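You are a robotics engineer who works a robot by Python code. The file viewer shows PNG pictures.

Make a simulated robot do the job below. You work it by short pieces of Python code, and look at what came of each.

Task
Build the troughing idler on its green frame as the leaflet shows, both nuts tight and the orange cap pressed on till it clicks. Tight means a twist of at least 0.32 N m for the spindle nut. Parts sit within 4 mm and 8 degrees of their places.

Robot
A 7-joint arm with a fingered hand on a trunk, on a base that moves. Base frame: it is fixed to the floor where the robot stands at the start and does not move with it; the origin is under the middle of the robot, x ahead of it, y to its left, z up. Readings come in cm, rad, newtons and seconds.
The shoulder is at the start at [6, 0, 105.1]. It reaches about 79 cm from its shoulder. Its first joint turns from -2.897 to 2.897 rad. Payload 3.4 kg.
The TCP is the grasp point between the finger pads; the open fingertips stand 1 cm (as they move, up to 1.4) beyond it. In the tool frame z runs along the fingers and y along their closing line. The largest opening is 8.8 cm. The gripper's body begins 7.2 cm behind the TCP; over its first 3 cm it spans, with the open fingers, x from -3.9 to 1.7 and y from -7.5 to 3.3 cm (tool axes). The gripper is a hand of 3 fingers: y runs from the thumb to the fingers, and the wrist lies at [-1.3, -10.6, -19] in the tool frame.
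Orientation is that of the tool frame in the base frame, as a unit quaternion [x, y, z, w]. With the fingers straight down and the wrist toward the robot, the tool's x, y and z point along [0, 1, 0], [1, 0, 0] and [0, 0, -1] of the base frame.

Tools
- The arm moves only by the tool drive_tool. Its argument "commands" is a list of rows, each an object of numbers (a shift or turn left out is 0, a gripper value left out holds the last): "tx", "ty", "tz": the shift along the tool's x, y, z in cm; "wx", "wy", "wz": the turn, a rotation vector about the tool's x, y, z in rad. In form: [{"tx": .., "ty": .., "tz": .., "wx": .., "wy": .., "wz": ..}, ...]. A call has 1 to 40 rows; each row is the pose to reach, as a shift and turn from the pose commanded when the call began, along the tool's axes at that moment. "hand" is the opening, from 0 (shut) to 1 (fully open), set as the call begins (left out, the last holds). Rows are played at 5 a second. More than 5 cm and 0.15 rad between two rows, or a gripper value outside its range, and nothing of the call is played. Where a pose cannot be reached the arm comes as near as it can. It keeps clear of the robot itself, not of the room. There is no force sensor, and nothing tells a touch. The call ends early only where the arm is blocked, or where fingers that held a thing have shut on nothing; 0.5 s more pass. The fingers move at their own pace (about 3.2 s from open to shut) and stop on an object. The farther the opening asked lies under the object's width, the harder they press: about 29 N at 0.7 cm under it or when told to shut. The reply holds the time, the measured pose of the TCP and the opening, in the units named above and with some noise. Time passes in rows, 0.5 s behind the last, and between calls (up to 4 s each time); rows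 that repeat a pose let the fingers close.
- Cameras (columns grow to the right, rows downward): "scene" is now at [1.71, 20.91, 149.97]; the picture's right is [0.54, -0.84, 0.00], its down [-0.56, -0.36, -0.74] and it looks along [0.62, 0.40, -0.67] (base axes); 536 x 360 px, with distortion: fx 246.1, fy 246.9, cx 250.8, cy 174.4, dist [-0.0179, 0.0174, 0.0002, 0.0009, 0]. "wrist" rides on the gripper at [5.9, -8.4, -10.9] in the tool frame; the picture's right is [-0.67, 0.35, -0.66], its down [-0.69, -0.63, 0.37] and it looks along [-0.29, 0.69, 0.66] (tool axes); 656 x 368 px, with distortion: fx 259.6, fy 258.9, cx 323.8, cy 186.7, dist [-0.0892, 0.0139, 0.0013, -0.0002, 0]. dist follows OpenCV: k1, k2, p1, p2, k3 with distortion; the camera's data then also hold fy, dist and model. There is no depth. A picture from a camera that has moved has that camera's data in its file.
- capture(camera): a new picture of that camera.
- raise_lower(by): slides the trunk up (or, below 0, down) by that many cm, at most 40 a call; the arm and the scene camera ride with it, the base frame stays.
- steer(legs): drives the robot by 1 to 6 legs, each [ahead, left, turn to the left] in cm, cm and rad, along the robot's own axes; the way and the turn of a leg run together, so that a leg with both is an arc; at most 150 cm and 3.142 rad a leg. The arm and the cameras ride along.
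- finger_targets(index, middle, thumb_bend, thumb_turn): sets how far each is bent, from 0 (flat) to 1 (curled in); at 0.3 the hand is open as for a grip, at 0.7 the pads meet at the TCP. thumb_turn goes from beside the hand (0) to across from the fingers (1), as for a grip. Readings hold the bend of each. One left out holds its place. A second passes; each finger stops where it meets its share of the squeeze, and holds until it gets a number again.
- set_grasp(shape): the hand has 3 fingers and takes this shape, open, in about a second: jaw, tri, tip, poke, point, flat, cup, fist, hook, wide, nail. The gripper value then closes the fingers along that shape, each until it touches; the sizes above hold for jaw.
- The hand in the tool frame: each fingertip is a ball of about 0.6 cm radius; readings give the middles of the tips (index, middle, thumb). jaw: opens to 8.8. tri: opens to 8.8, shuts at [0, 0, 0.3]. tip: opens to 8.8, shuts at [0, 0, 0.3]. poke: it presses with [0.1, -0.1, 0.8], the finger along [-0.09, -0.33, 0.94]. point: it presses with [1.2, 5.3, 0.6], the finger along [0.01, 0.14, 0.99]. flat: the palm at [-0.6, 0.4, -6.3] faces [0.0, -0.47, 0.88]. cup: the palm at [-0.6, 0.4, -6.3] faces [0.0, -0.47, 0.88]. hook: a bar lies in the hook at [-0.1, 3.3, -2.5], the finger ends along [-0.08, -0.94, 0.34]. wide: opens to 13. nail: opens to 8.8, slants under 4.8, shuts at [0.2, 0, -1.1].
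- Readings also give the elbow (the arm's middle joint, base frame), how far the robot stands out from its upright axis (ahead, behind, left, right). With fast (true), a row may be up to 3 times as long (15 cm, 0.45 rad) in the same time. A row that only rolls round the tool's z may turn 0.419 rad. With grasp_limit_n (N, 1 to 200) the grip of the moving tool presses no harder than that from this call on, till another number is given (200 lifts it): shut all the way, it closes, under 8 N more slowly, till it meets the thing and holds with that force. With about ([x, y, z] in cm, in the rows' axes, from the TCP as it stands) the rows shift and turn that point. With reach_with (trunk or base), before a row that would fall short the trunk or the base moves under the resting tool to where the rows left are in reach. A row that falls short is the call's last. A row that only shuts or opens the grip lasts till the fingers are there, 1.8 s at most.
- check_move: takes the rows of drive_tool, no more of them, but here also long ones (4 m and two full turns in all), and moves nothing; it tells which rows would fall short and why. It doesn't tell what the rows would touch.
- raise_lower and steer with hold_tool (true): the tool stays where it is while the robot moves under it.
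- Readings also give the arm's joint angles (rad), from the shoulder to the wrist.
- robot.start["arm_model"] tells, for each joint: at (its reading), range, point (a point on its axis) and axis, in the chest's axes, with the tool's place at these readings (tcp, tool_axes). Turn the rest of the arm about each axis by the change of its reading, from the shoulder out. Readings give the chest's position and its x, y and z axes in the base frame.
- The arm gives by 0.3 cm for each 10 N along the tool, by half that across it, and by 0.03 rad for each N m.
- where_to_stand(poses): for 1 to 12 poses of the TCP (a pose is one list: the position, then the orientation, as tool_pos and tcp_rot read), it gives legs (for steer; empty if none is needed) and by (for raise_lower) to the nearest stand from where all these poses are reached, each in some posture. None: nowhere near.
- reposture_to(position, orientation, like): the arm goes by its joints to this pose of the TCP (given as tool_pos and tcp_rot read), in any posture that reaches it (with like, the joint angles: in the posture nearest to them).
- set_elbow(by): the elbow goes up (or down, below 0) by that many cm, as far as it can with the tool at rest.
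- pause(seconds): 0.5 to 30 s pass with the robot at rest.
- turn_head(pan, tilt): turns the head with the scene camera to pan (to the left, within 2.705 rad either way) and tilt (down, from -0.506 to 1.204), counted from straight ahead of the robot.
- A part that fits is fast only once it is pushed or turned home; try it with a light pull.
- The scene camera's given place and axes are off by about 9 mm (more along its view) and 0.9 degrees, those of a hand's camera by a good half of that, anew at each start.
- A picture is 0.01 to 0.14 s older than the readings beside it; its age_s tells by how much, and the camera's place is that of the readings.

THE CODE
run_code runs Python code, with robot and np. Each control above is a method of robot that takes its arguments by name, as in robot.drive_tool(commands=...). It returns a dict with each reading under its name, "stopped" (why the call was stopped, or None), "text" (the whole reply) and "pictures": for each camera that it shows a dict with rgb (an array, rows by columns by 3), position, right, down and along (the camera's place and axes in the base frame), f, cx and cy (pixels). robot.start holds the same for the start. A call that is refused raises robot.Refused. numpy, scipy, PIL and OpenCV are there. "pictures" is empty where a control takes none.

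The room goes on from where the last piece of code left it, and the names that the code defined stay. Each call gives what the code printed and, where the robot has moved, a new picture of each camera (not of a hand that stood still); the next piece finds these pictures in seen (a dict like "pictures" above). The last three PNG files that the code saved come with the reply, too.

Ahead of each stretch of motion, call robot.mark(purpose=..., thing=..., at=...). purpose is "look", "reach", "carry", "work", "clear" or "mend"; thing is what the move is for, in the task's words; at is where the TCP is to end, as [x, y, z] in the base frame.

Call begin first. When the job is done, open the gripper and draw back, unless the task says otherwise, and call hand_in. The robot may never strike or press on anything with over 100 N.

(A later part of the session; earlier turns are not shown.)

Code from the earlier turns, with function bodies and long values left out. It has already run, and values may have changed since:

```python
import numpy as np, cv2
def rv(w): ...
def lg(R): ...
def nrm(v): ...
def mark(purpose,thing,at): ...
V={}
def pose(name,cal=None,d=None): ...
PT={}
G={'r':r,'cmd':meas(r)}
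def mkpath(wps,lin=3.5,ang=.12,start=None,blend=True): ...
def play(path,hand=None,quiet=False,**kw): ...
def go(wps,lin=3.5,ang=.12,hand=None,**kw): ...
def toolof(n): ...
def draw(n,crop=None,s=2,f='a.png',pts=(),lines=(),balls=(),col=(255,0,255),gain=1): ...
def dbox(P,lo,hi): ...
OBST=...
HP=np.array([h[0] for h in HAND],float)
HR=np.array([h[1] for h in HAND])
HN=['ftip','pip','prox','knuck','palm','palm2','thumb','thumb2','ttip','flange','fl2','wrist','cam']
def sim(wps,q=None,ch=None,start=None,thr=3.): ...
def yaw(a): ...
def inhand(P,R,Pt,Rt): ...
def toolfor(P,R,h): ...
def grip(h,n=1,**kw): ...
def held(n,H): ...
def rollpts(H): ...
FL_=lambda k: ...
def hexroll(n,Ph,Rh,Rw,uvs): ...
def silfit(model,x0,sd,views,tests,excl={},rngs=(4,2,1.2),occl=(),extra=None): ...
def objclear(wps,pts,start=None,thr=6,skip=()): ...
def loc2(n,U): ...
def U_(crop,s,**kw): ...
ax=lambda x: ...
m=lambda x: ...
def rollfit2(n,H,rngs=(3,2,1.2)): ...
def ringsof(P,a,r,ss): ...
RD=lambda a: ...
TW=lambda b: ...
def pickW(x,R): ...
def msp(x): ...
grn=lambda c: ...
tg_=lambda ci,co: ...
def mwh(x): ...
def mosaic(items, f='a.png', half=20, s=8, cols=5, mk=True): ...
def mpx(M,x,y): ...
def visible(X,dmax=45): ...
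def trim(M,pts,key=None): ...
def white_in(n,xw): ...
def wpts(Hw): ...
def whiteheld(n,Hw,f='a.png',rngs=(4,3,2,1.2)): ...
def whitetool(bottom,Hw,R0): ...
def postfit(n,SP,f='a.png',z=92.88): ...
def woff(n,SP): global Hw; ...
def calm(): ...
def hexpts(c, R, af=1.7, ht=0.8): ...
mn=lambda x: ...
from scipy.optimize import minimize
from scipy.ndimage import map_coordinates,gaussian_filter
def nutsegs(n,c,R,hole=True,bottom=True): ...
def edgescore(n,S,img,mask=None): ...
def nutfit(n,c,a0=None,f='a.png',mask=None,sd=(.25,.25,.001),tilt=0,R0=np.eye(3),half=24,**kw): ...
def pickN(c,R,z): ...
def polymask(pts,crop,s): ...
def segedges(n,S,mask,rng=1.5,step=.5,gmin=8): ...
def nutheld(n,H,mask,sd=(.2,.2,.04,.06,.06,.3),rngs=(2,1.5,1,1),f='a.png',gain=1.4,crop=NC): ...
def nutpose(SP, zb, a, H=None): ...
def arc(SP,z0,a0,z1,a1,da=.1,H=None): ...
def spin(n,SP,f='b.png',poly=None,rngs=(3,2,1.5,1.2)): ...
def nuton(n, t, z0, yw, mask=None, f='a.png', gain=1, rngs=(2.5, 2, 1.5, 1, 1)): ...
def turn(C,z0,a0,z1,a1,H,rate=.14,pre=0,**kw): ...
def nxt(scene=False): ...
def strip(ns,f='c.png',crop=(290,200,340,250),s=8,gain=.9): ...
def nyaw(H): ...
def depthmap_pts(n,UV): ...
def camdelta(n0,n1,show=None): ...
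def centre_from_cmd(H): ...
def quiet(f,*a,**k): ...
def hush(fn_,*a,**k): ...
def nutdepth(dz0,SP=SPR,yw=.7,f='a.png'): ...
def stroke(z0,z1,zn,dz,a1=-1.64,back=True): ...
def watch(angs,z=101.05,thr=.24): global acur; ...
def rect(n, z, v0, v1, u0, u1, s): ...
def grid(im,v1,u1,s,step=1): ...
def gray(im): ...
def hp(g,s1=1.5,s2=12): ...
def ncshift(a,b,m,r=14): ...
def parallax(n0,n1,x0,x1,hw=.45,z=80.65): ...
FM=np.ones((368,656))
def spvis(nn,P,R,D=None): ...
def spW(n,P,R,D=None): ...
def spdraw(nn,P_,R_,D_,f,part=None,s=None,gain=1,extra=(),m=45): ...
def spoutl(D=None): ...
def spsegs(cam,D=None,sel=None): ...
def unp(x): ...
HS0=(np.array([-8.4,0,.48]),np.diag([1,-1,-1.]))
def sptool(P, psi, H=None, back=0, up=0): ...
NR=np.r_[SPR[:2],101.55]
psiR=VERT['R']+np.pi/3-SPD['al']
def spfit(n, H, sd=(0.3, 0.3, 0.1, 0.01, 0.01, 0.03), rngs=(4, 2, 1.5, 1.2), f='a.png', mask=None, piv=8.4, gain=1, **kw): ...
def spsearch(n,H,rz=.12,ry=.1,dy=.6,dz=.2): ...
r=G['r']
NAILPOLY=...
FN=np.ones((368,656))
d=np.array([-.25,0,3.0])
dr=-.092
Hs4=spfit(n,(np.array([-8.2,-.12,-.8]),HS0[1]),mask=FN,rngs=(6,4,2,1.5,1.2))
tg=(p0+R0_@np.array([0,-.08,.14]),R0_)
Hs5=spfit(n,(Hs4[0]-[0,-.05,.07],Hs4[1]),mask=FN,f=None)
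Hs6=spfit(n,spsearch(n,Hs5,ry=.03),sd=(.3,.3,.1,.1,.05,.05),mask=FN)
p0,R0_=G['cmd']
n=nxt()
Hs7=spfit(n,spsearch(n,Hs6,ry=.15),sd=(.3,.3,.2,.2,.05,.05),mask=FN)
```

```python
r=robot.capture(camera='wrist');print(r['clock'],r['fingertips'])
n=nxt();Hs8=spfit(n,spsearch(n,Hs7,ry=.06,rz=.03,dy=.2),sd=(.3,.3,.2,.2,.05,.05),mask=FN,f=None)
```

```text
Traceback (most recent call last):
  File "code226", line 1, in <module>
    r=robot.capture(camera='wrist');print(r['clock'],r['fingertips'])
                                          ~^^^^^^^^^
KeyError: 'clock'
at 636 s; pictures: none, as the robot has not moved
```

```python
n=nxt();Hs8=spfit(n,spsearch(n,Hs7,ry=.06,rz=.03,dy=.2),sd=(.3,.3,.2,.2,.05,.05),mask=FN,f=None)
```

```text
W168 jaw [-8.096  0.079 -1.093] grip [ 0.295 -0.002 -0.716] rot [-0.036 -0.045 -0.01 ] sd [0.011 0.007 0.007 0.004 0.001 0.001] 681
at 636 s; pictures: none, as the robot has not moved
```

```python
grip(0,2,grasp_limit_n=11)
n=nxt();Hs9=spfit(n,spsearch(n,Hs8,ry=.1),sd=(.3,.3,.2,.2,.05,.05),mask=FN);print(G['r']['fingertips'],G['r']['bend'],toolof(n)[0]);draw(n,(255,150,395,290),8,'b.png',gain=1.4)
```

```text
t 636.7 stop None p [97.24 38.1  80.76] err [-0.05  0.05  0.02] [-0.002 -0.001 -0.007] open 1.04 q [ 0.56  0.91 -0.24  1.75  1.76  0.51 -2.16] chest [ 51.2  65.5 111.4]
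W169 jaw [-7.966  0.4   -1.092] grip [ 0.393 -0.172 -0.48 ] rot [-0.079 -0.07  -0.071] sd [0.016 0.008 0.011 0.006 0.002 0.002] 428
[[0.33, 0.89, -1.11], [-0.68, -0.17, -4.48], [0.1, -1.45, -1.09]] [0.74, 0.98, 0.5, 1.0] [97.408 38.178 80.782]
at 637 s; pictures: scene, wrist, a.png, b.png
```

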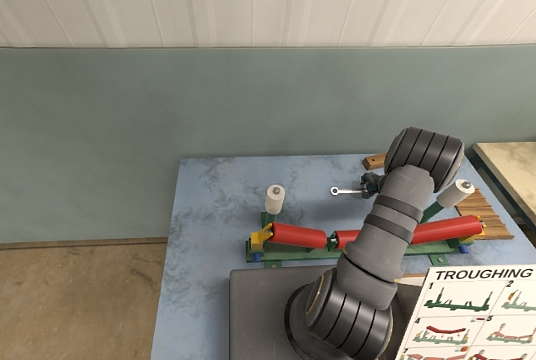

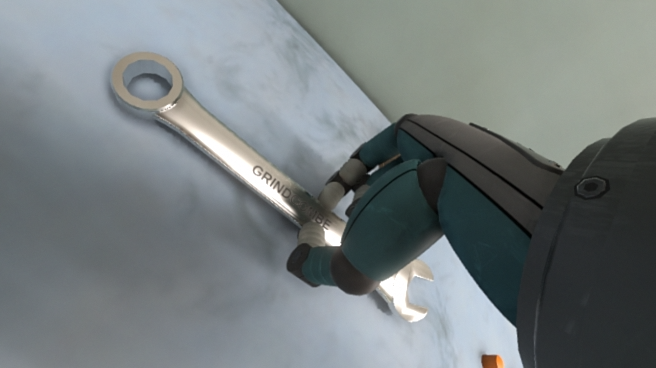

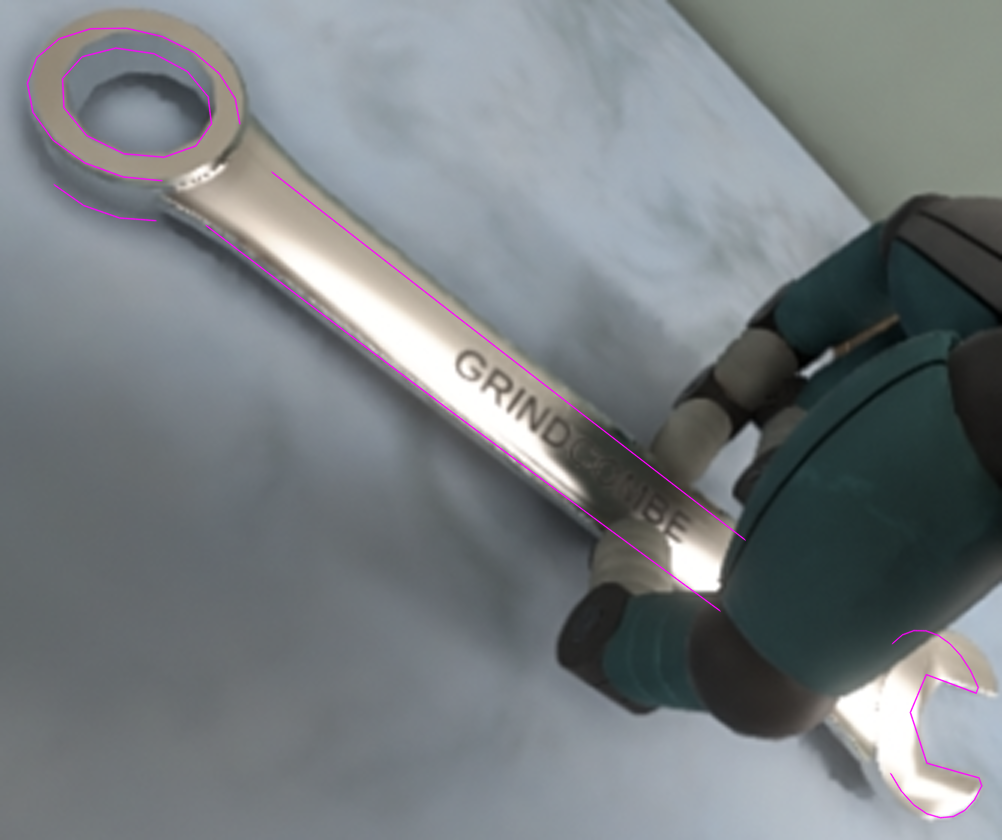

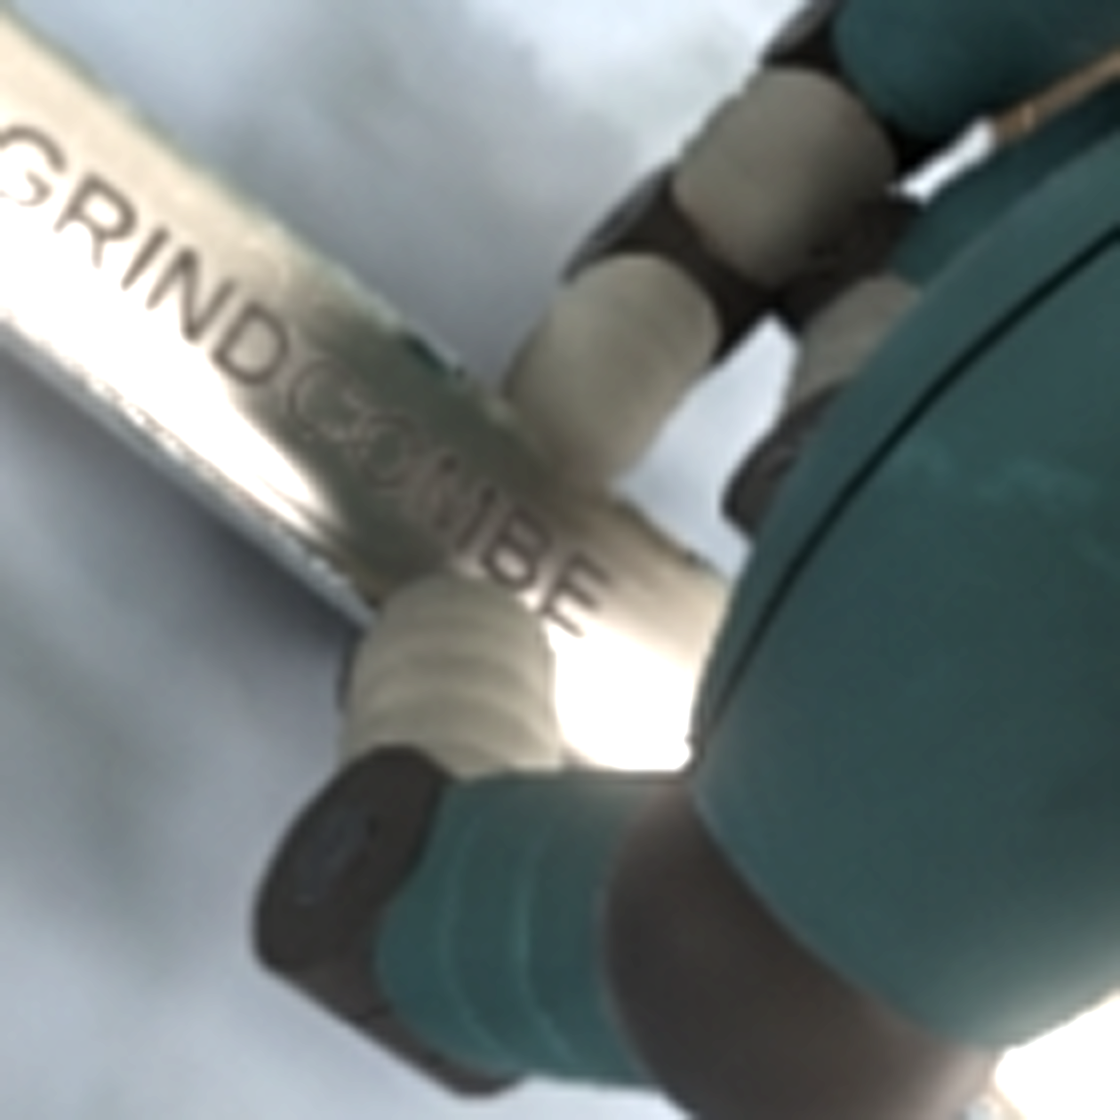

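```python
def spsearch(n,H,rz=.08,ry=.08,dy=.4,dz=.3,rx=.3,N=4000,mask=None):
    img=gaussian_filter(V[n]['rgb'].astype(float),(1,1,0));g_=np.array([8.4,0,0]);c,Rn=held(n,H);cam,fl=spvis(n,c,Rn);Sl=spsegs(cam,None,fl)[0];Sl=Sl[((Sl[:,0,0]<5)|(Sl[:,0,0]>16.6))&(Sl[:,0,2]>0)]
    sc=np.array([.15,dy,dz,rx,ry,rz]);mk=FN if mask is None else mask
    def Hx(x): x=x*sc;Rn=rv([0,x[4],x[5]])@H[1]@rv([x[3],0,0]);return H[0]+H[1]@g_+x[:3]-Rn@g_,Rn
    def s(x): c,Rw=held(n,Hx(x));return -edgescore(n,Sl@Rw.T+c,img,mk)
    X=np.random.default_rng(0).uniform(-1,1,(N,6));X[0]=0;o=np.argsort([s(x) for x in X])[:6]
    rs=[minimize(s,X[i],method='Nelder-Mead',options=dict(initial_simplex=X[i]+np.vstack([np.zeros(6),.2*np.eye(6)]),maxfev=500)) for i in o]
    return Hx(min(rs,key=lambda r:r.fun).x)
Hs9=spfit(n,spsearch(n,Hs9),sd=(.3,.3,.2,.2,.05,.05),mask=FN,f=None,rngs=(2,1.5,1.2))
n=nxt();Hs10=spfit(n,spsearch(n,Hs9),sd=(.3,.3,.2,.2,.05,.05),mask=FN,rngs=(2,1.5,1.2))
```

```text
W169 jaw [-7.981  0.519 -1.242] grip [ 0.382 -0.054 -0.691] rot [-0.352 -0.053 -0.079] sd [0.009 0.006 0.007 0.006 0.001 0.001] 590
W170 jaw [-8.     0.444 -1.312] grip [ 0.363 -0.107 -0.743] rot [-0.34  -0.056 -0.077] sd [0.009 0.006 0.007 0.006 0.001 0.001] 602
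at 637 s; pictures: a.png
```

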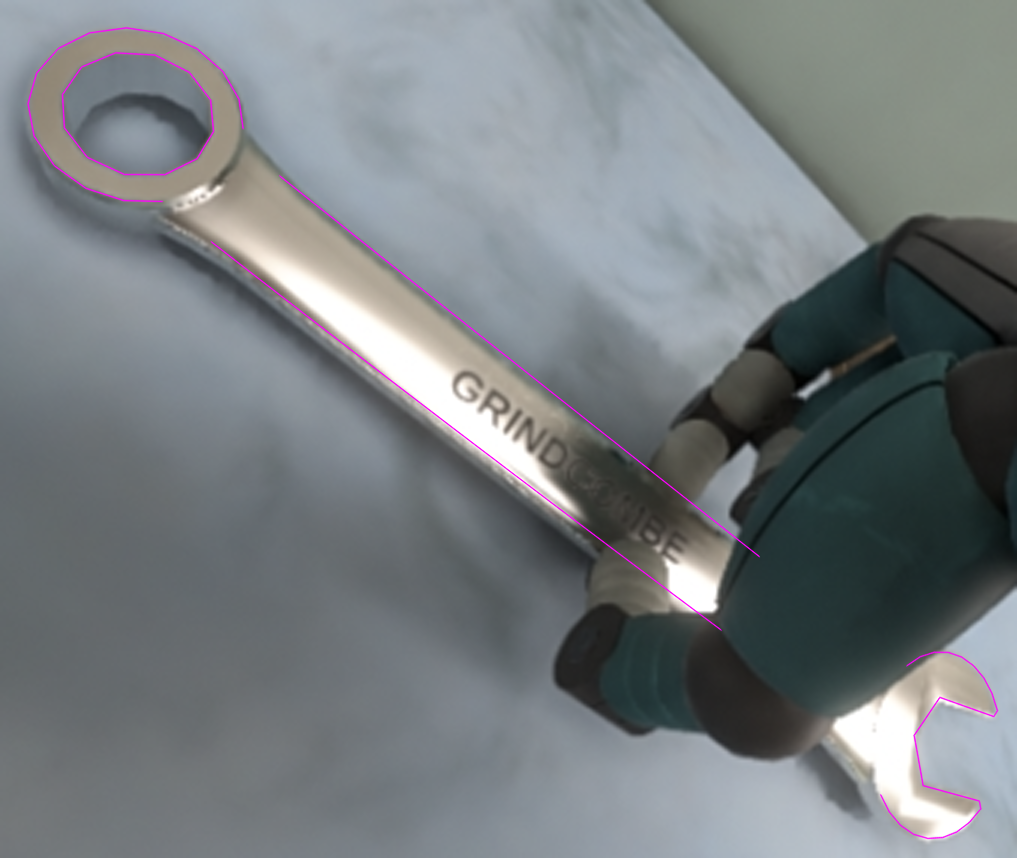

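```python
mark('mend','spanner',[104,40,82])
grip(0,2,grasp_limit_n=5)
n=nxt();Hs11=spfit(n,spsearch(n,Hs10,rx=.4),sd=(.3,.3,.2,.2,.05,.05),mask=FN,rngs=(2,1.5,1.2));print(G['r']['fingertips'])
X=[109.7,29,83.]
print([(nn,int(np.linalg.norm(pose(nn)[0]-X))) for nn in visible(X,50)])
M=mosaic([(nn,X) for nn in ['W158','W151','W152','W126','W47','W57']],'b.png',half=48,s=4,cols=3)
```

```text
t 637.6 stop None p [97.24 38.1  80.76] err [-0.05  0.05  0.02] [-0.002 -0.001 -0.007] open 0.91 q [ 0.56  0.91 -0.24  1.75  1.76  0.51 -2.16] chest [ 51.2  65.5 111.4]
W171 jaw [-8.036  0.492 -1.201] grip [ 0.323 -0.154 -0.675] rot [-0.363 -0.048 -0.088] sd [0.009 0.005 0.007 0.006 0.001 0.001] 622
[[0.33, 0.89, -1.11], [-0.77, -0.19, -4.94], [0.04, -1.55, -1.12]]
[('W10', 49), ('W11', 48), ('W12', 47), ('W25', 22), ('W34', 17), ('W35', 14), ('W36', 18), ('W41', 49), ('W49', 46), ('W55', 45), ('W56', 43), ('W57', 43), ('W73', 49), ('W74', 49), ('W75', 48), ('W76', 47), ('W77', 42), ('W90', 16), ('W91', 13), ('W92', 13), ('W93', 13), ('W94', 16), ('W126', 46), ('W127', 46), ('W128', 45), ('W129', 45), ('W132', 45), ('W134', 45), ('W136', 44), ('W138', 45), ('W140', 45), ('W142', 44), ('W145', 44), ('W146', 45), ('W148', 45), ('W149', 44), ('W150', 42), ('W151', 40), ('W152', 38)]
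at 638 s; pictures: scene, wrist, a.png, b.png
```

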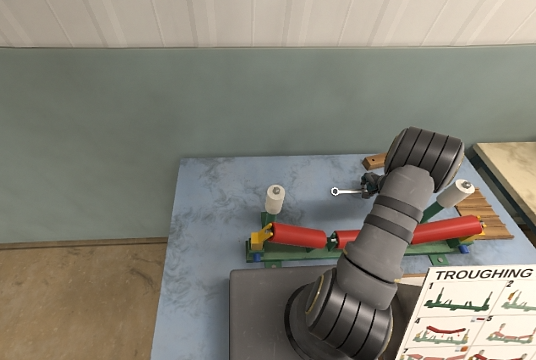

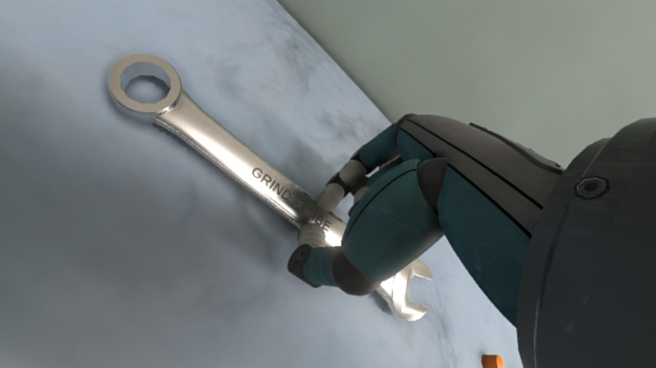

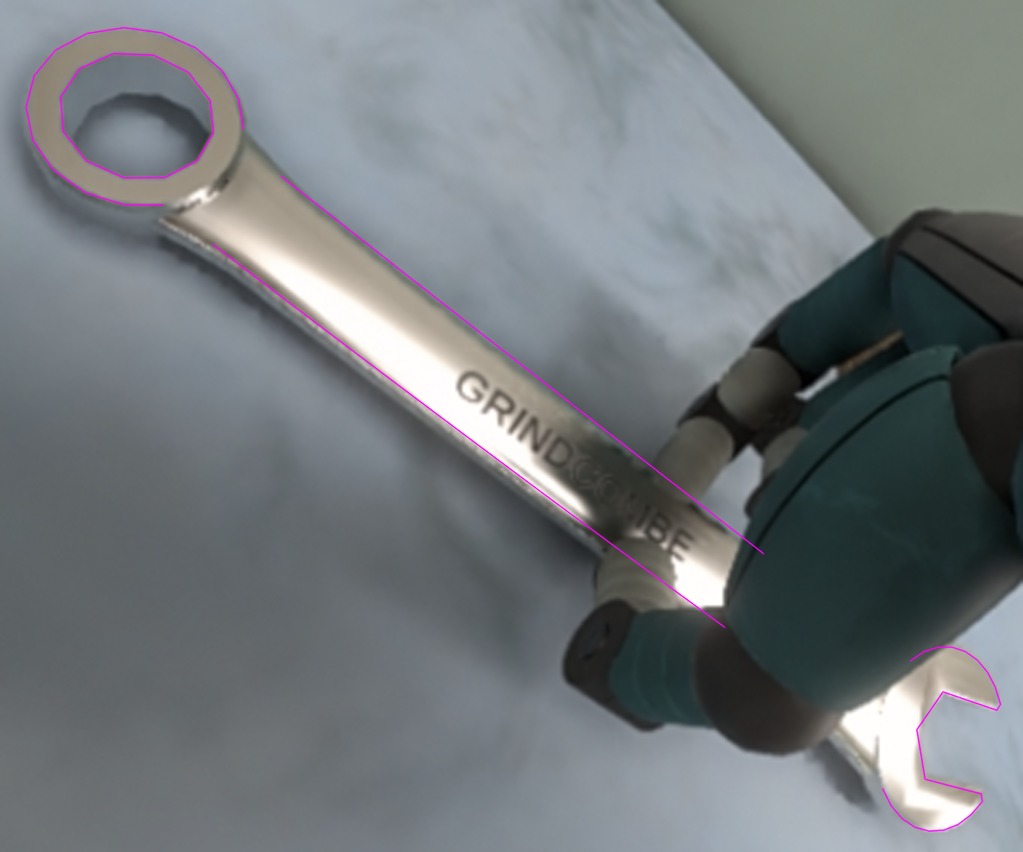

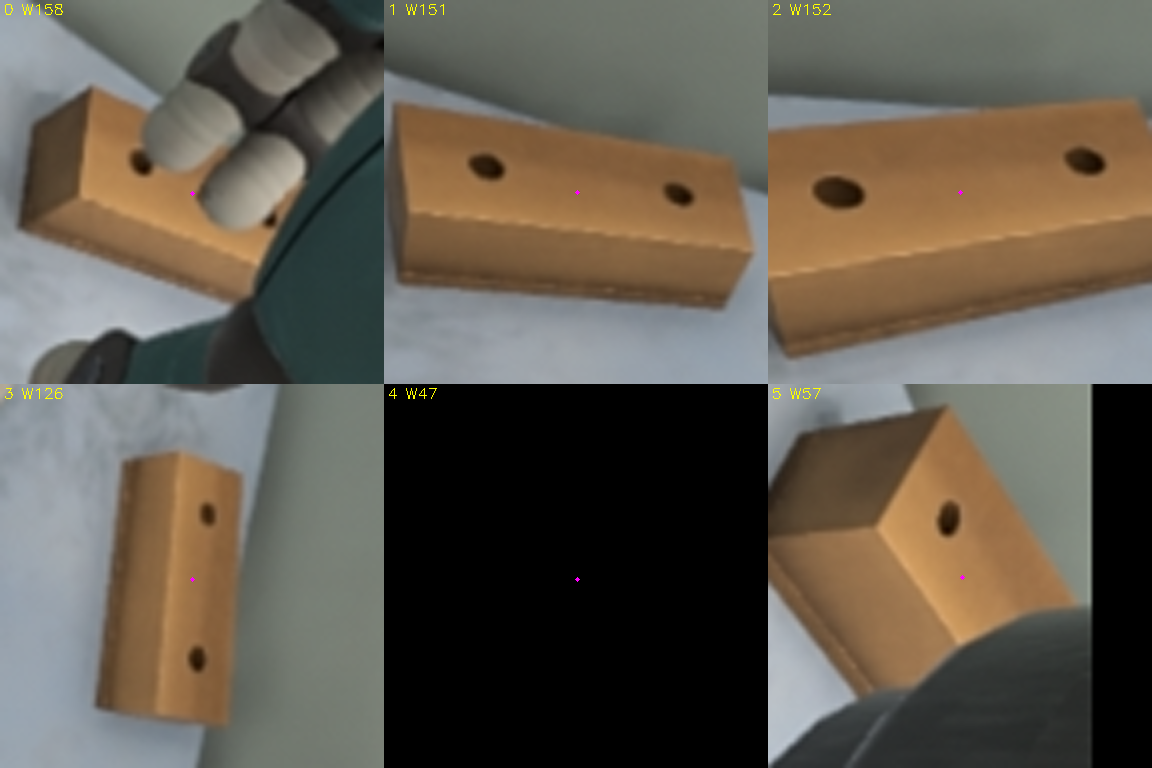

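```python
a_=trim(M,[(82,197),(409,211),(770,275),(180,452),(876,527)],'hbFL')
b_=trim(M,[(92,87),(394,103),(242,475),(948,405)],'hbBL')
c_=trim(M,[(751,251),(157,716)],'hbFR');d_=trim(M,[(734,159),(1137,100),(229,725)],'hbBR')
e_=trim(M,[(20,228),(400,282),(790,356),(123,462)],'hbFLb')
print(np.linalg.norm(a_-b_),np.linalg.norm(a_-c_),np.arctan2(*(a_-c_)[[1,0]]))
print(HN,HP,HR)
```

```text
hbFL [106.708  33.111  83.607] [('W158', [0.3, -0.2]), ('W151', [0.8, 0.0]), ('W152', [-0.5, 0.7]), ('W126', [-0.4, -0.1]), ('W57', [0.7, -0.8])]
hbBL [110.468  34.053  83.611] [('W158', [0.5, -0.1]), ('W151', [0.4, -0.0]), ('W126', [-0.4, -0.3]), ('W57', [-0.0, -0.5])]
hbFR [109.423  23.52   83.147] [('W151', [0.2, -0.7]), ('W126', [-0.6, -0.2])]
hbBR [112.58   24.376  83.846] [('W151', [0.5, -0.1]), ('W152', [-0.5, -0.4]), ('W126', [-0.5, -0.2])]
hbFLb [106.813  33.135  80.016] [('W158', [0.1, -0.2]), ('W151', [0.3, 0.1]), ('W152', [-0.2, 0.2]), ('W126', [0.0, -0.0])]
3.875763629911478 9.978472536972328 1.8466510739340718
['ftip', 'pip', 'prox', 'knuck', 'palm', 'palm2', 'thumb', 'thumb2', 'ttip', 'flange', 'fl2', 'wrist', 'cam'] [[  0.    2.    0.3]
 [ -0.2   3.8  -3.3]
 [ -0.2   3.   -5.5]
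 [ -0.5   1.8  -7.8]
 [ -1.   -1.   -9. ]
 [ -1.   -3.5 -10. ]
 [  0.6  -3.8  -4.5]
 [  0.   -4.5  -7. ]
 [  0.   -2.    0.3]
 [ -1.3  -6.4 -13.4]
 [ -1.3  -8.5 -16.2]
 [ -1.3 -10.6 -19. ]
 [  5.9  -9.3 -11.6]] [0.7 1.4 1.5 2.  2.6 2.9 1.1 1.8 0.7 4.1 4.2 4.6 2.2]
at 638 s; pictures: none, as the robot has not moved
```

```python
OBST['holder']=lambda P:dbox((np.atleast_2d(P)-[108.59,33.58,0])@yaw(1.82),(-9.9,-1.97,80),(0,1.97,83.6))
RB=yaw(1.82)@rv([0,.187,0]);PB=np.array([108.59,33.58,83.6])-RB@[1.4,0,-.4];print(PB,PB+RB@[8.4,0,0],PB+RB@[19.7,0,-.55])
def noroll(H):
    x_=H[1][:,0];y_=nrm(np.cross([0,0,-1.],x_));return H[0],np.c_[x_,y_,np.cross(x_,y_)]
Hq=noroll(Hs11);p0,R0_=G['cmd'];w1=(p0+[0,0,.9],R0_);w2=toolfor(PB+[-4.5,0,1.3],RB,Hq);w3=toolfor(PB+[0,0,1.4],RB,Hq);w4=toolfor(PB,RB,Hq)
sim([w1,w2,w3,w4],thr=7)
play([(p0+[0,0,z],R0_) for z in(.25,.6,.9)])
n=nxt();Hs12=spfit(n,spsearch(n,Hs11,rx=.4,ry=.12),sd=(.3,.3,.2,.2,.05,.05),mask=FN,rngs=(2,1.5,1.2));print(G['r']['fingertips'])
```

```text
[108.911  32.319  84.253] [106.875  40.318  82.692] [104.162  50.978  80.05 ]
0 [97.3 38.  81.6] [ 0.55  0.88 -0.25  1.76  1.73  0.52 -2.14] sw -0.20 dq 0.03  {'board': (5.5, 'upper'), 'table': (0.6, 'ttip'), 'holder': (5.8, 'pip')}
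1 [102.6  39.9  83.4] [ 0.46  0.9  -0.25  1.62  1.56  0.53 -2.15] sw -0.20 dq 0.03  {'board': (5.5, 'upper'), 'table': (0.8, 'ttip'), 'holder': (5.6, 'pip')}
2 [107.1  39.9  83.5] [ 0.4   1.01 -0.29  1.41  1.43  0.54 -1.91] sw -0.25 dq 0.06  {'board': (6.1, 'upper'), 'table': (2.4, 'ttip'), 'holder': (5.6, 'ftip'), 'wall': (3.8, 'pip')}
3 [107.1  39.9  82.1] [ 0.41  1.05 -0.27  1.4   1.46  0.52 -1.95] sw -0.24 dq 0.04  {'board': (6.1, 'upper'), 'table': (1.0, 'ttip'), 'wall': (3.8, 'pip'), 'holder': (5.6, 'pip')}
t 638.6 stop None p [97.31 38.03 81.41] err [ 0.01 -0.02 -0.23] [-0.002 -0.001 -0.007] open 0.85 q [ 0.55  0.89 -0.25  1.76  1.74  0.51 -2.14] chest [ 51.2  65.5 111.4]
W172 jaw [-7.982  0.534 -1.263] grip [ 0.369 -0.114 -0.621] rot [-0.295 -0.065 -0.088] sd [0.009 0.006 0.007 0.005 0.001 0.001] 583
[[0.26, 0.89, -0.98], [-0.77, -0.19, -4.94], [0.28, -1.51, -1.01]]
at 639 s; pictures: scene, wrist, a.png
```

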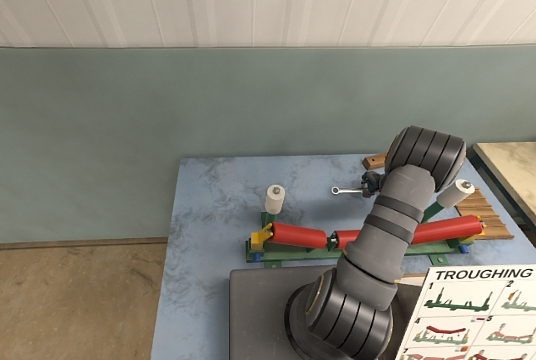

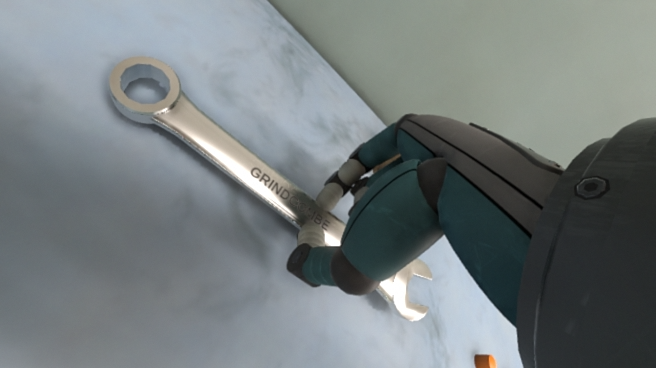

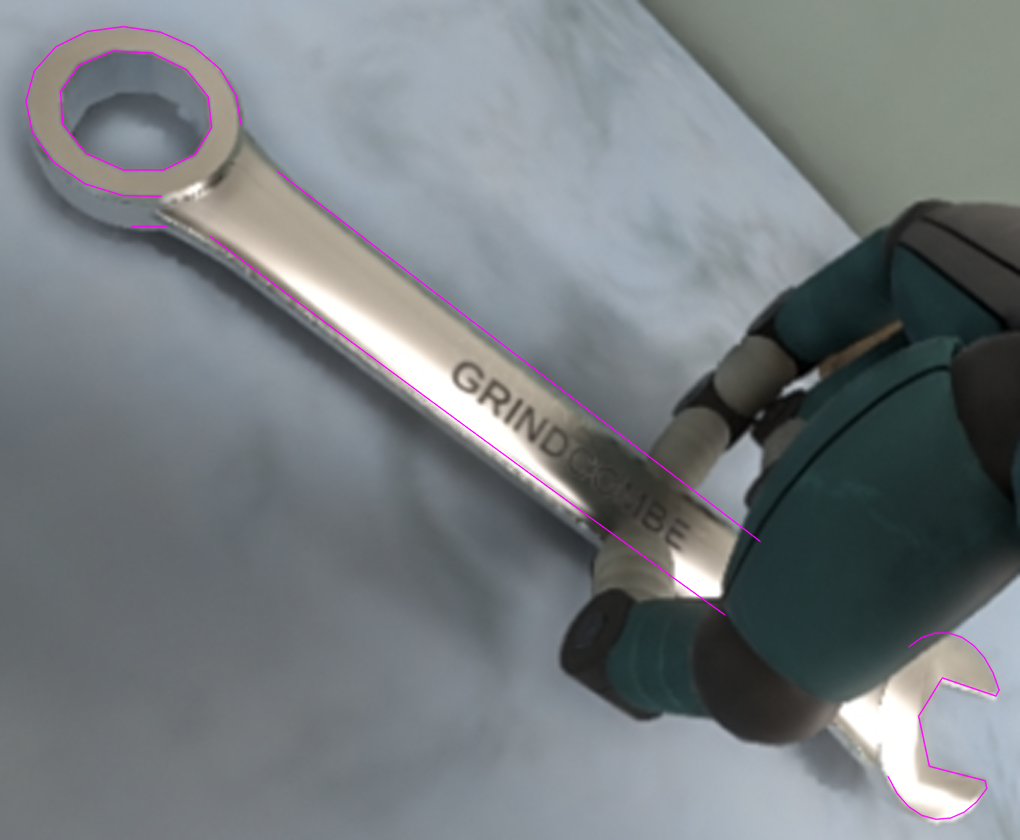

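```python
RB=yaw(1.9)@rv([0,.187,0]);PB=np.array([108.55,33.57,83.6])-RB@[1.5,0,-.4]
Hq=noroll(Hs12);w2=toolfor(PB+[-4.8,0,1.3],RB,Hq);w3=toolfor(PB+[0,0,1.4],RB,Hq)
go([w2,w3],lin=1.1,ang=.06)
n=nxt();Hs13=spfit(n,spsearch(n,Hs12,rx=.3,ry=.1),sd=(.3,.3,.2,.2,.05,.05),mask=FN,rngs=(2,1.5,1.2),extra=[[PT['hbFL'],PT['hbBL']],[PT['hbFL'],PT['hbFLb']],[PT['hbFL'],PT['hbFL']+yaw(1.82)@[-9.8,0,0]]]);print(G['r']['fingertips'])
P_,R_=held(n,Hs13);print(P_-PB,lg(RB.T@R_))
```

```text
t 641.4 stop None p [106.64  39.63  83.39] err [ 0.08 -0.04 -0.14] [0.001 0.    0.001] open 0.91 q [ 0.43  1.04 -0.29  1.37  1.37  0.62 -1.92] chest [ 51.2  65.5 111.4]
W173 jaw [-7.984 -0.149 -1.011] grip [ 0.407 -0.065 -0.63 ] rot [-0.206 -0.046  0.005] sd [0.011 0.007 0.006 0.005 0.002 0.001] 566
[[0.34, 1.0, -0.88], [-0.74, -0.19, -4.79], [0.28, -1.52, -1.07]]
[-0.717 -0.339  0.896] [-0.197 -0.021 -0.09 ]
at 641 s; pictures: scene, wrist, a.png
```

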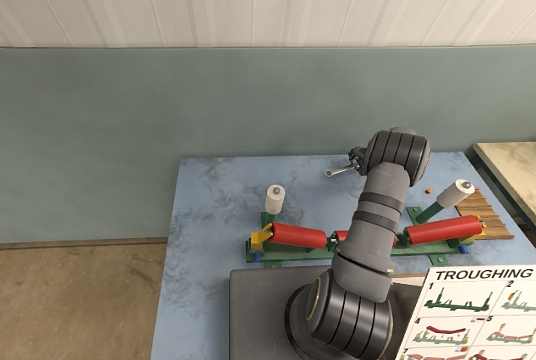

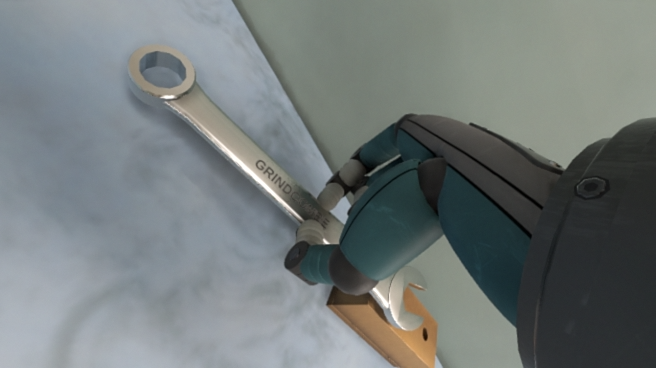

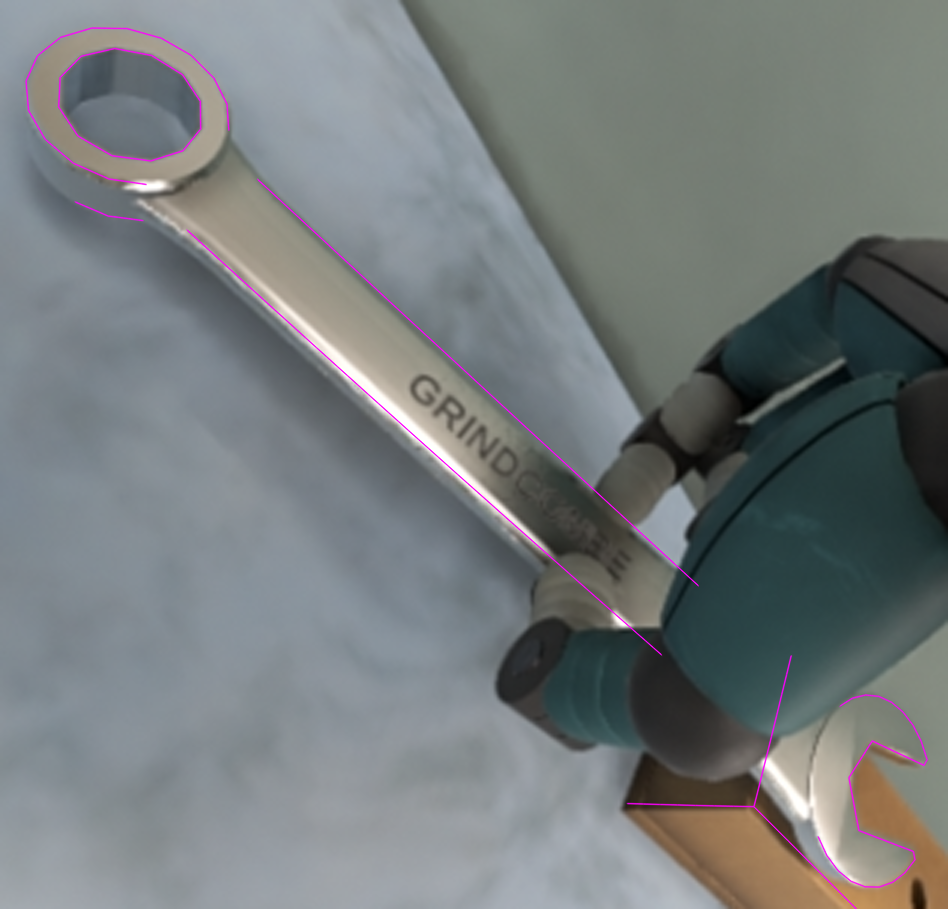

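```python
p0,R0_=G['cmd'];d=np.array([.6,.2,-1.2])
play([(p0+d*[j,j,k],R0_) for j,k in[(.5,.1),(.9,.35),(1,.65),(1,.88),(1,1)]])
n=nxt();Hs14=spfit(n,spsearch(n,Hs13,rx=.3,ry=.1),sd=(.3,.3,.2,.2,.05,.05),mask=FN,rngs=(2,1.5,1.2));print(G['r']['fingertips'])
P_,R_=held(n,Hs14);print(P_-PB,lg(RB.T@R_),P_+R_@[19.7,0,-.55])
```

```text
t 642.8 stop None p [107.26  39.82  82.3 ] err [ 0.1  -0.05 -0.03] [0.001 0.    0.001] open 0.91 q [ 0.43  1.08 -0.28  1.33  1.38  0.61 -1.92] chest [ 51.2  65.5 111.4]
W174 jaw [-7.952  0.036 -1.428] grip [ 0.408 -0.059 -0.608] rot [-0.212 -0.096 -0.022] sd [0.01  0.006 0.006 0.005 0.001 0.001] 505
[[0.34, 1.0, -0.88], [-0.74, -0.19, -4.79], [0.28, -1.52, -1.07]]
[ 0.135 -0.029  0.252] [-0.205  0.028 -0.064] [104.304  50.762  79.929]
at 643 s; pictures: scene, wrist, a.png
```

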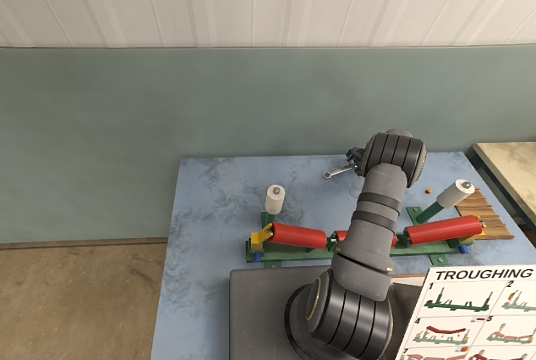

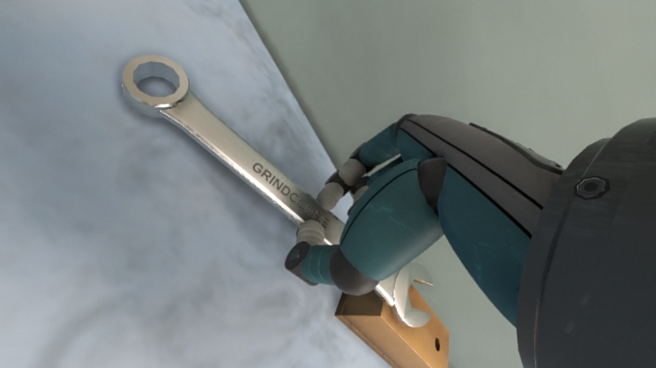

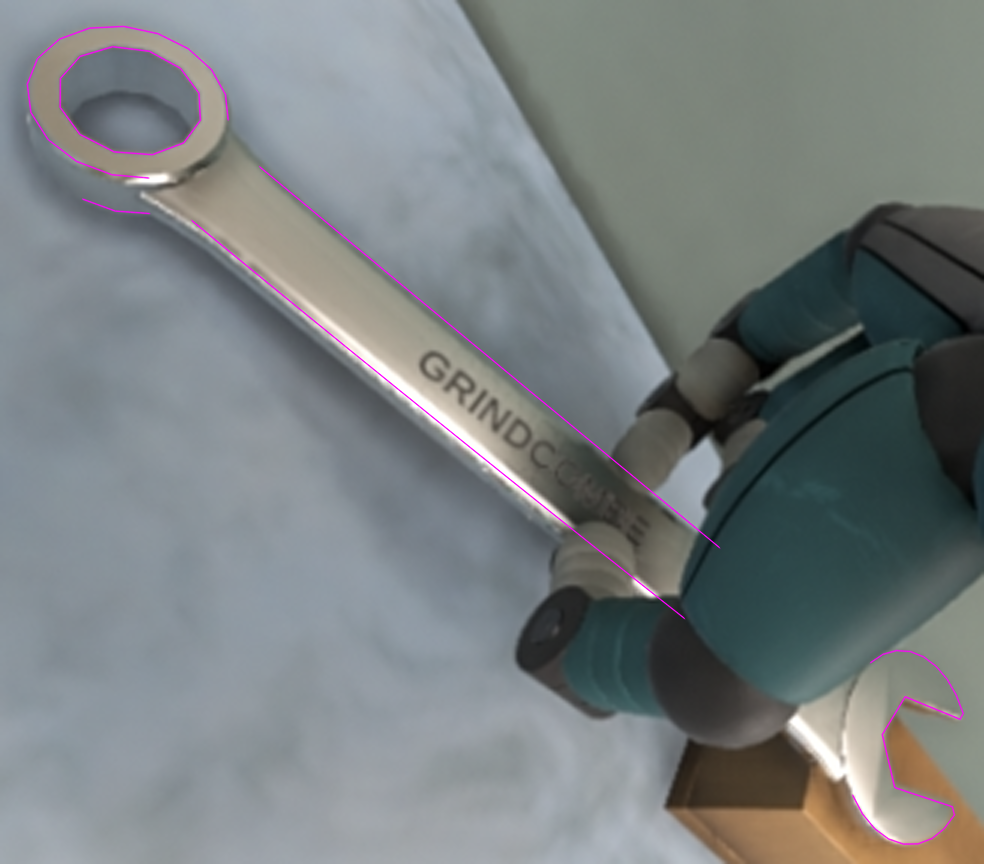

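```python
p0,R0_=G['cmd'];t1=(p0+[0,0,-.15],R0_)
play([t1]*4+[(p0+R0_@[0,0,-z],R0_) for z in(.3,1.2,2.2,2.7)],hand=.36)
n=nxt();Hs15=spfit(n,spsearch(n,inhand(PB,RB@rv([0,0,-.06]),*toolof(n)),rx=.1,ry=.04),sd=(.3,.3,.2,.2,.05,.05),mask=FN,rngs=(2,1.5,1.2),f='b.png');print(G['r']['fingertips'])
P_,R_=held(n,Hs15);print(P_-PB,lg(RB.T@R_),P_+R_@[19.7,0,-.55])
if (Hs15[0]+Hs15[1]@[8.4,0,0])[2]>1.7:
    r=robot.set_grasp(shape='jaw');G['r']=r;print(r['opening'],r['fingertips'],r['stopped'])
    n=nxt();Hs16=spfit(n,Hs15,sd=(.3,.3,.2,.2,.05,.05));P_,R_=held(n,Hs16);print(P_-PB,lg(RB.T@R_))
```

```text
t 644.9 stop None p [107.1   40.29  84.85] err [ 0.04  0.15 -0.17] [-0.     0.002 -0.001] open 3.13 q [ 0.41  1.   -0.3   1.39  1.34  0.62 -1.88] chest [ 51.2  65.5 111.4]
W175 jaw [-8.262  0.049  1.436] grip [ 0.11  -0.069  2.112] rot [ 0.034 -0.081 -0.013] sd [0.014 0.009 0.011 0.006 0.003 0.001] 484
[[0.04, 2.22, -1.0], [-0.81, -0.28, -3.96], [0.17, -2.35, -1.11]]
[ 0.16  -0.147  0.113] [ 0.042  0.003 -0.065] [104.148  50.671  80.106]
7.82 [[0.49, 4.95, 0.2], [-0.9, 4.34, 0.44], [0.11, -4.85, 0.26]] None
W176 jaw [-8.252  0.035  1.379] grip [ 0.117 -0.063  2.092] rot [ 0.027 -0.085 -0.01 ] sd [0.014 0.009 0.01  0.006 0.003 0.001] 504
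[ 0.142 -0.125  0.147] [ 0.036  0.007 -0.067]
at 646 s; pictures: scene, wrist, b.png, a.png
```

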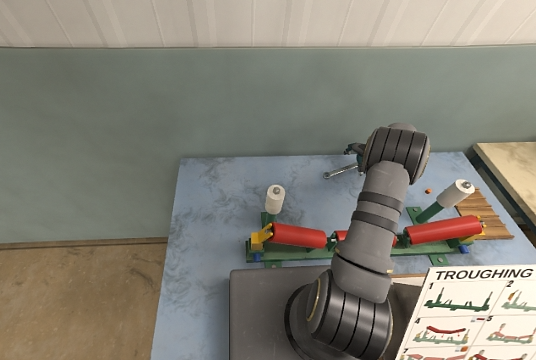

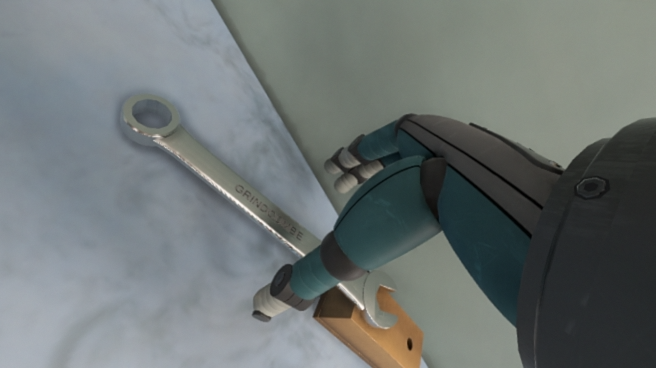

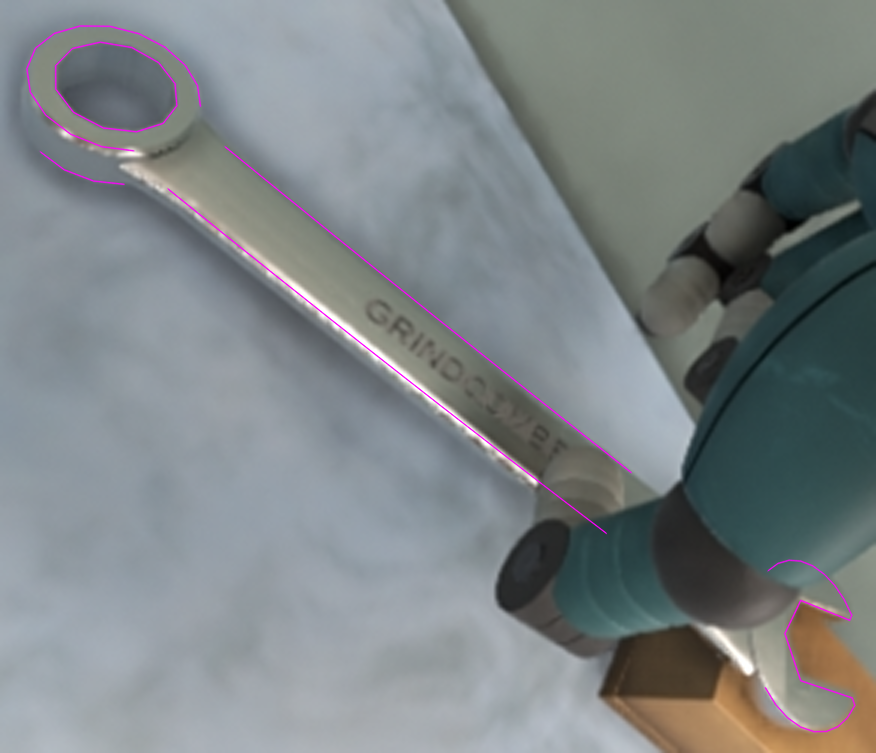

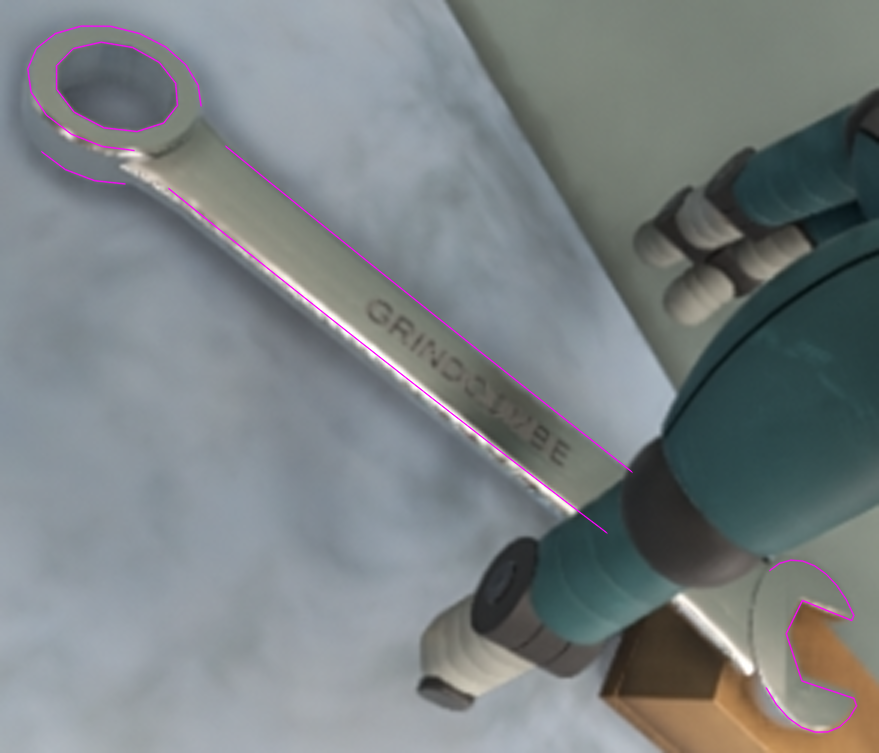

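```python
def cmdrel(Hnow,Hwant):
    # command that takes a fixed thing from its pose Hnow in the tool frame to Hwant
    p,R=G['cmd'];return toolfor(p+R@Hnow[0],R@Hnow[1],Hwant)
HW=(np.array([-8.45,-.05,.18]),HS0[1]);tg=cmdrel((Hs16[0],Hs16[1]@rv([-.02,0,0])),HW);sim([tg],thr=6)
pa=mkpath([tg],.5,.03);play(pa+[tg]*2,hand=.36)
n=nxt();Hs17=spfit(n,HW,sd=(.3,.3,.2,.2,.05,.05));print(G['r']['fingertips'])
```

```text
0 [107.1  40.1  83.1] [ 0.42  1.   -0.24  1.43  1.44  0.5  -2.06] sw -0.21 dq 0.09  {'table': (2.1, 'ftip'), 'wall': (3.9, 'pip'), 'holder': (5.9, 'ttip')}
t 647.7 stop None p [107.06  40.19  82.96] err [-0.01  0.07 -0.13] [0.001 0.002 0.   ] open 3.23 q [ 0.42  1.01 -0.24  1.42  1.43  0.5  -2.05] chest [ 51.2  65.5 111.4]
W177 jaw [-8.334  0.033  0.176] grip [ 0.066 -0.006  0.173] rot [ 0.023  0.    -0.005] sd [0.01  0.008 0.008 0.004 0.002 0.001] 585
[[0.49, 2.1, 0.29], [-0.94, 2.22, 0.3], [0.05, -2.37, 0.25]]
at 648 s; pictures: scene, wrist, a.png
```

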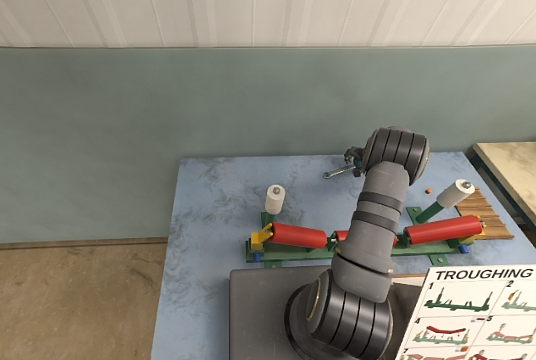

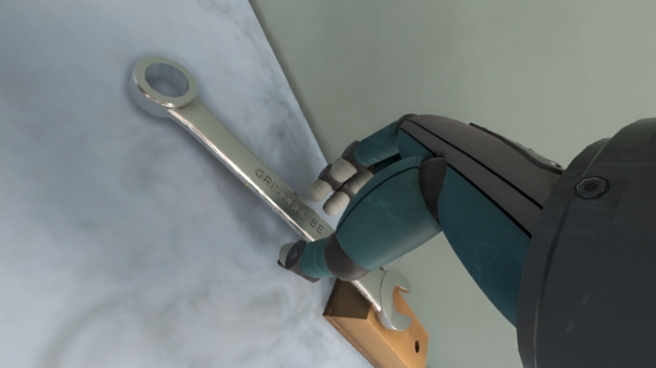

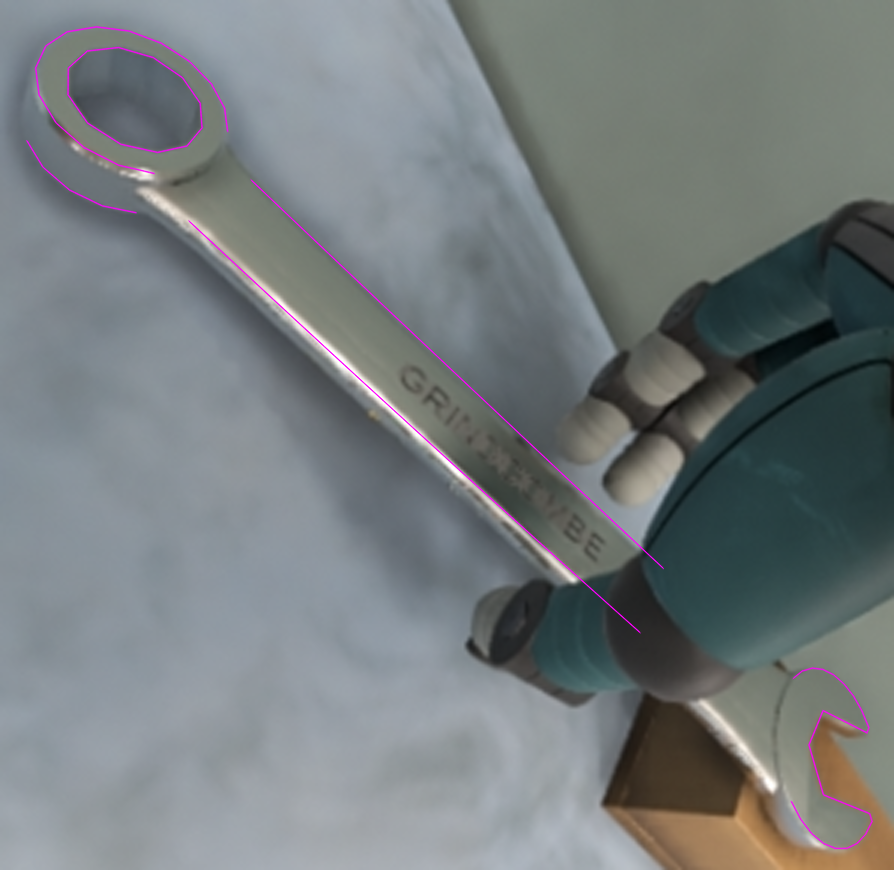

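```python
p0,R0_=G['cmd'];tg=(p0+R0_@[.08,0,0],R0_)
play([tg]*3,hand=0,grasp_limit_n=9)
SD=(.3,.3,.2,.2,.05,.05)
n=nxt();Hs18=spfit(n,spsearch(n,Hs17,mask=FM),sd=SD,rngs=(2,1.5,1.2),f=None);print(G['r']['fingertips'])
play([(tg[0]+[0,0,z],R0_) for z in(.25,.7,1.1)])
n=nxt();Hs19=spfit(n,spsearch(n,Hs18,mask=FM),sd=SD,rngs=(2,1.5,1.2));print(G['r']['fingertips']);draw(n,(255,165,375,285),8,'b.png',gain=1.4)
```

```text
t 649.4 stop None p [107.2   40.23  82.98] err [ 0.15  0.03 -0.1 ] [0.001 0.002 0.   ] open 1.38 q [ 0.42  1.01 -0.24  1.42  1.43  0.5  -2.05] chest [ 51.2  65.6 111.4]
W178 jaw [-8.431  0.088  0.219] grip [-0.031  0.03   0.23 ] rot [ 0.034 -0.001 -0.007] sd [0.01  0.007 0.008 0.004 0.002 0.001] 585
[[0.46, 1.11, 0.26], [-1.01, 1.17, 0.33], [0.02, -1.44, 0.19]]
t 650.5 stop None p [107.09  40.27  84.04] err [ 0.03  0.07 -0.14] [0.001 0.002 0.   ] open 1.37 q [ 0.41  0.98 -0.25  1.44  1.41  0.51 -2.02] chest [ 51.2  65.5 111.4]
W179 jaw [-8.428 -0.03   0.178] grip [-0.029  0.028  0.251] rot [ 0.04  -0.009  0.007] sd [0.011 0.007 0.009 0.004 0.002 0.001] 576
[[0.46, 1.11, 0.26], [-1.01, 1.17, 0.33], [0.02, -1.44, 0.19]]
at 650 s; pictures: scene, wrist, a.png, b.png
```

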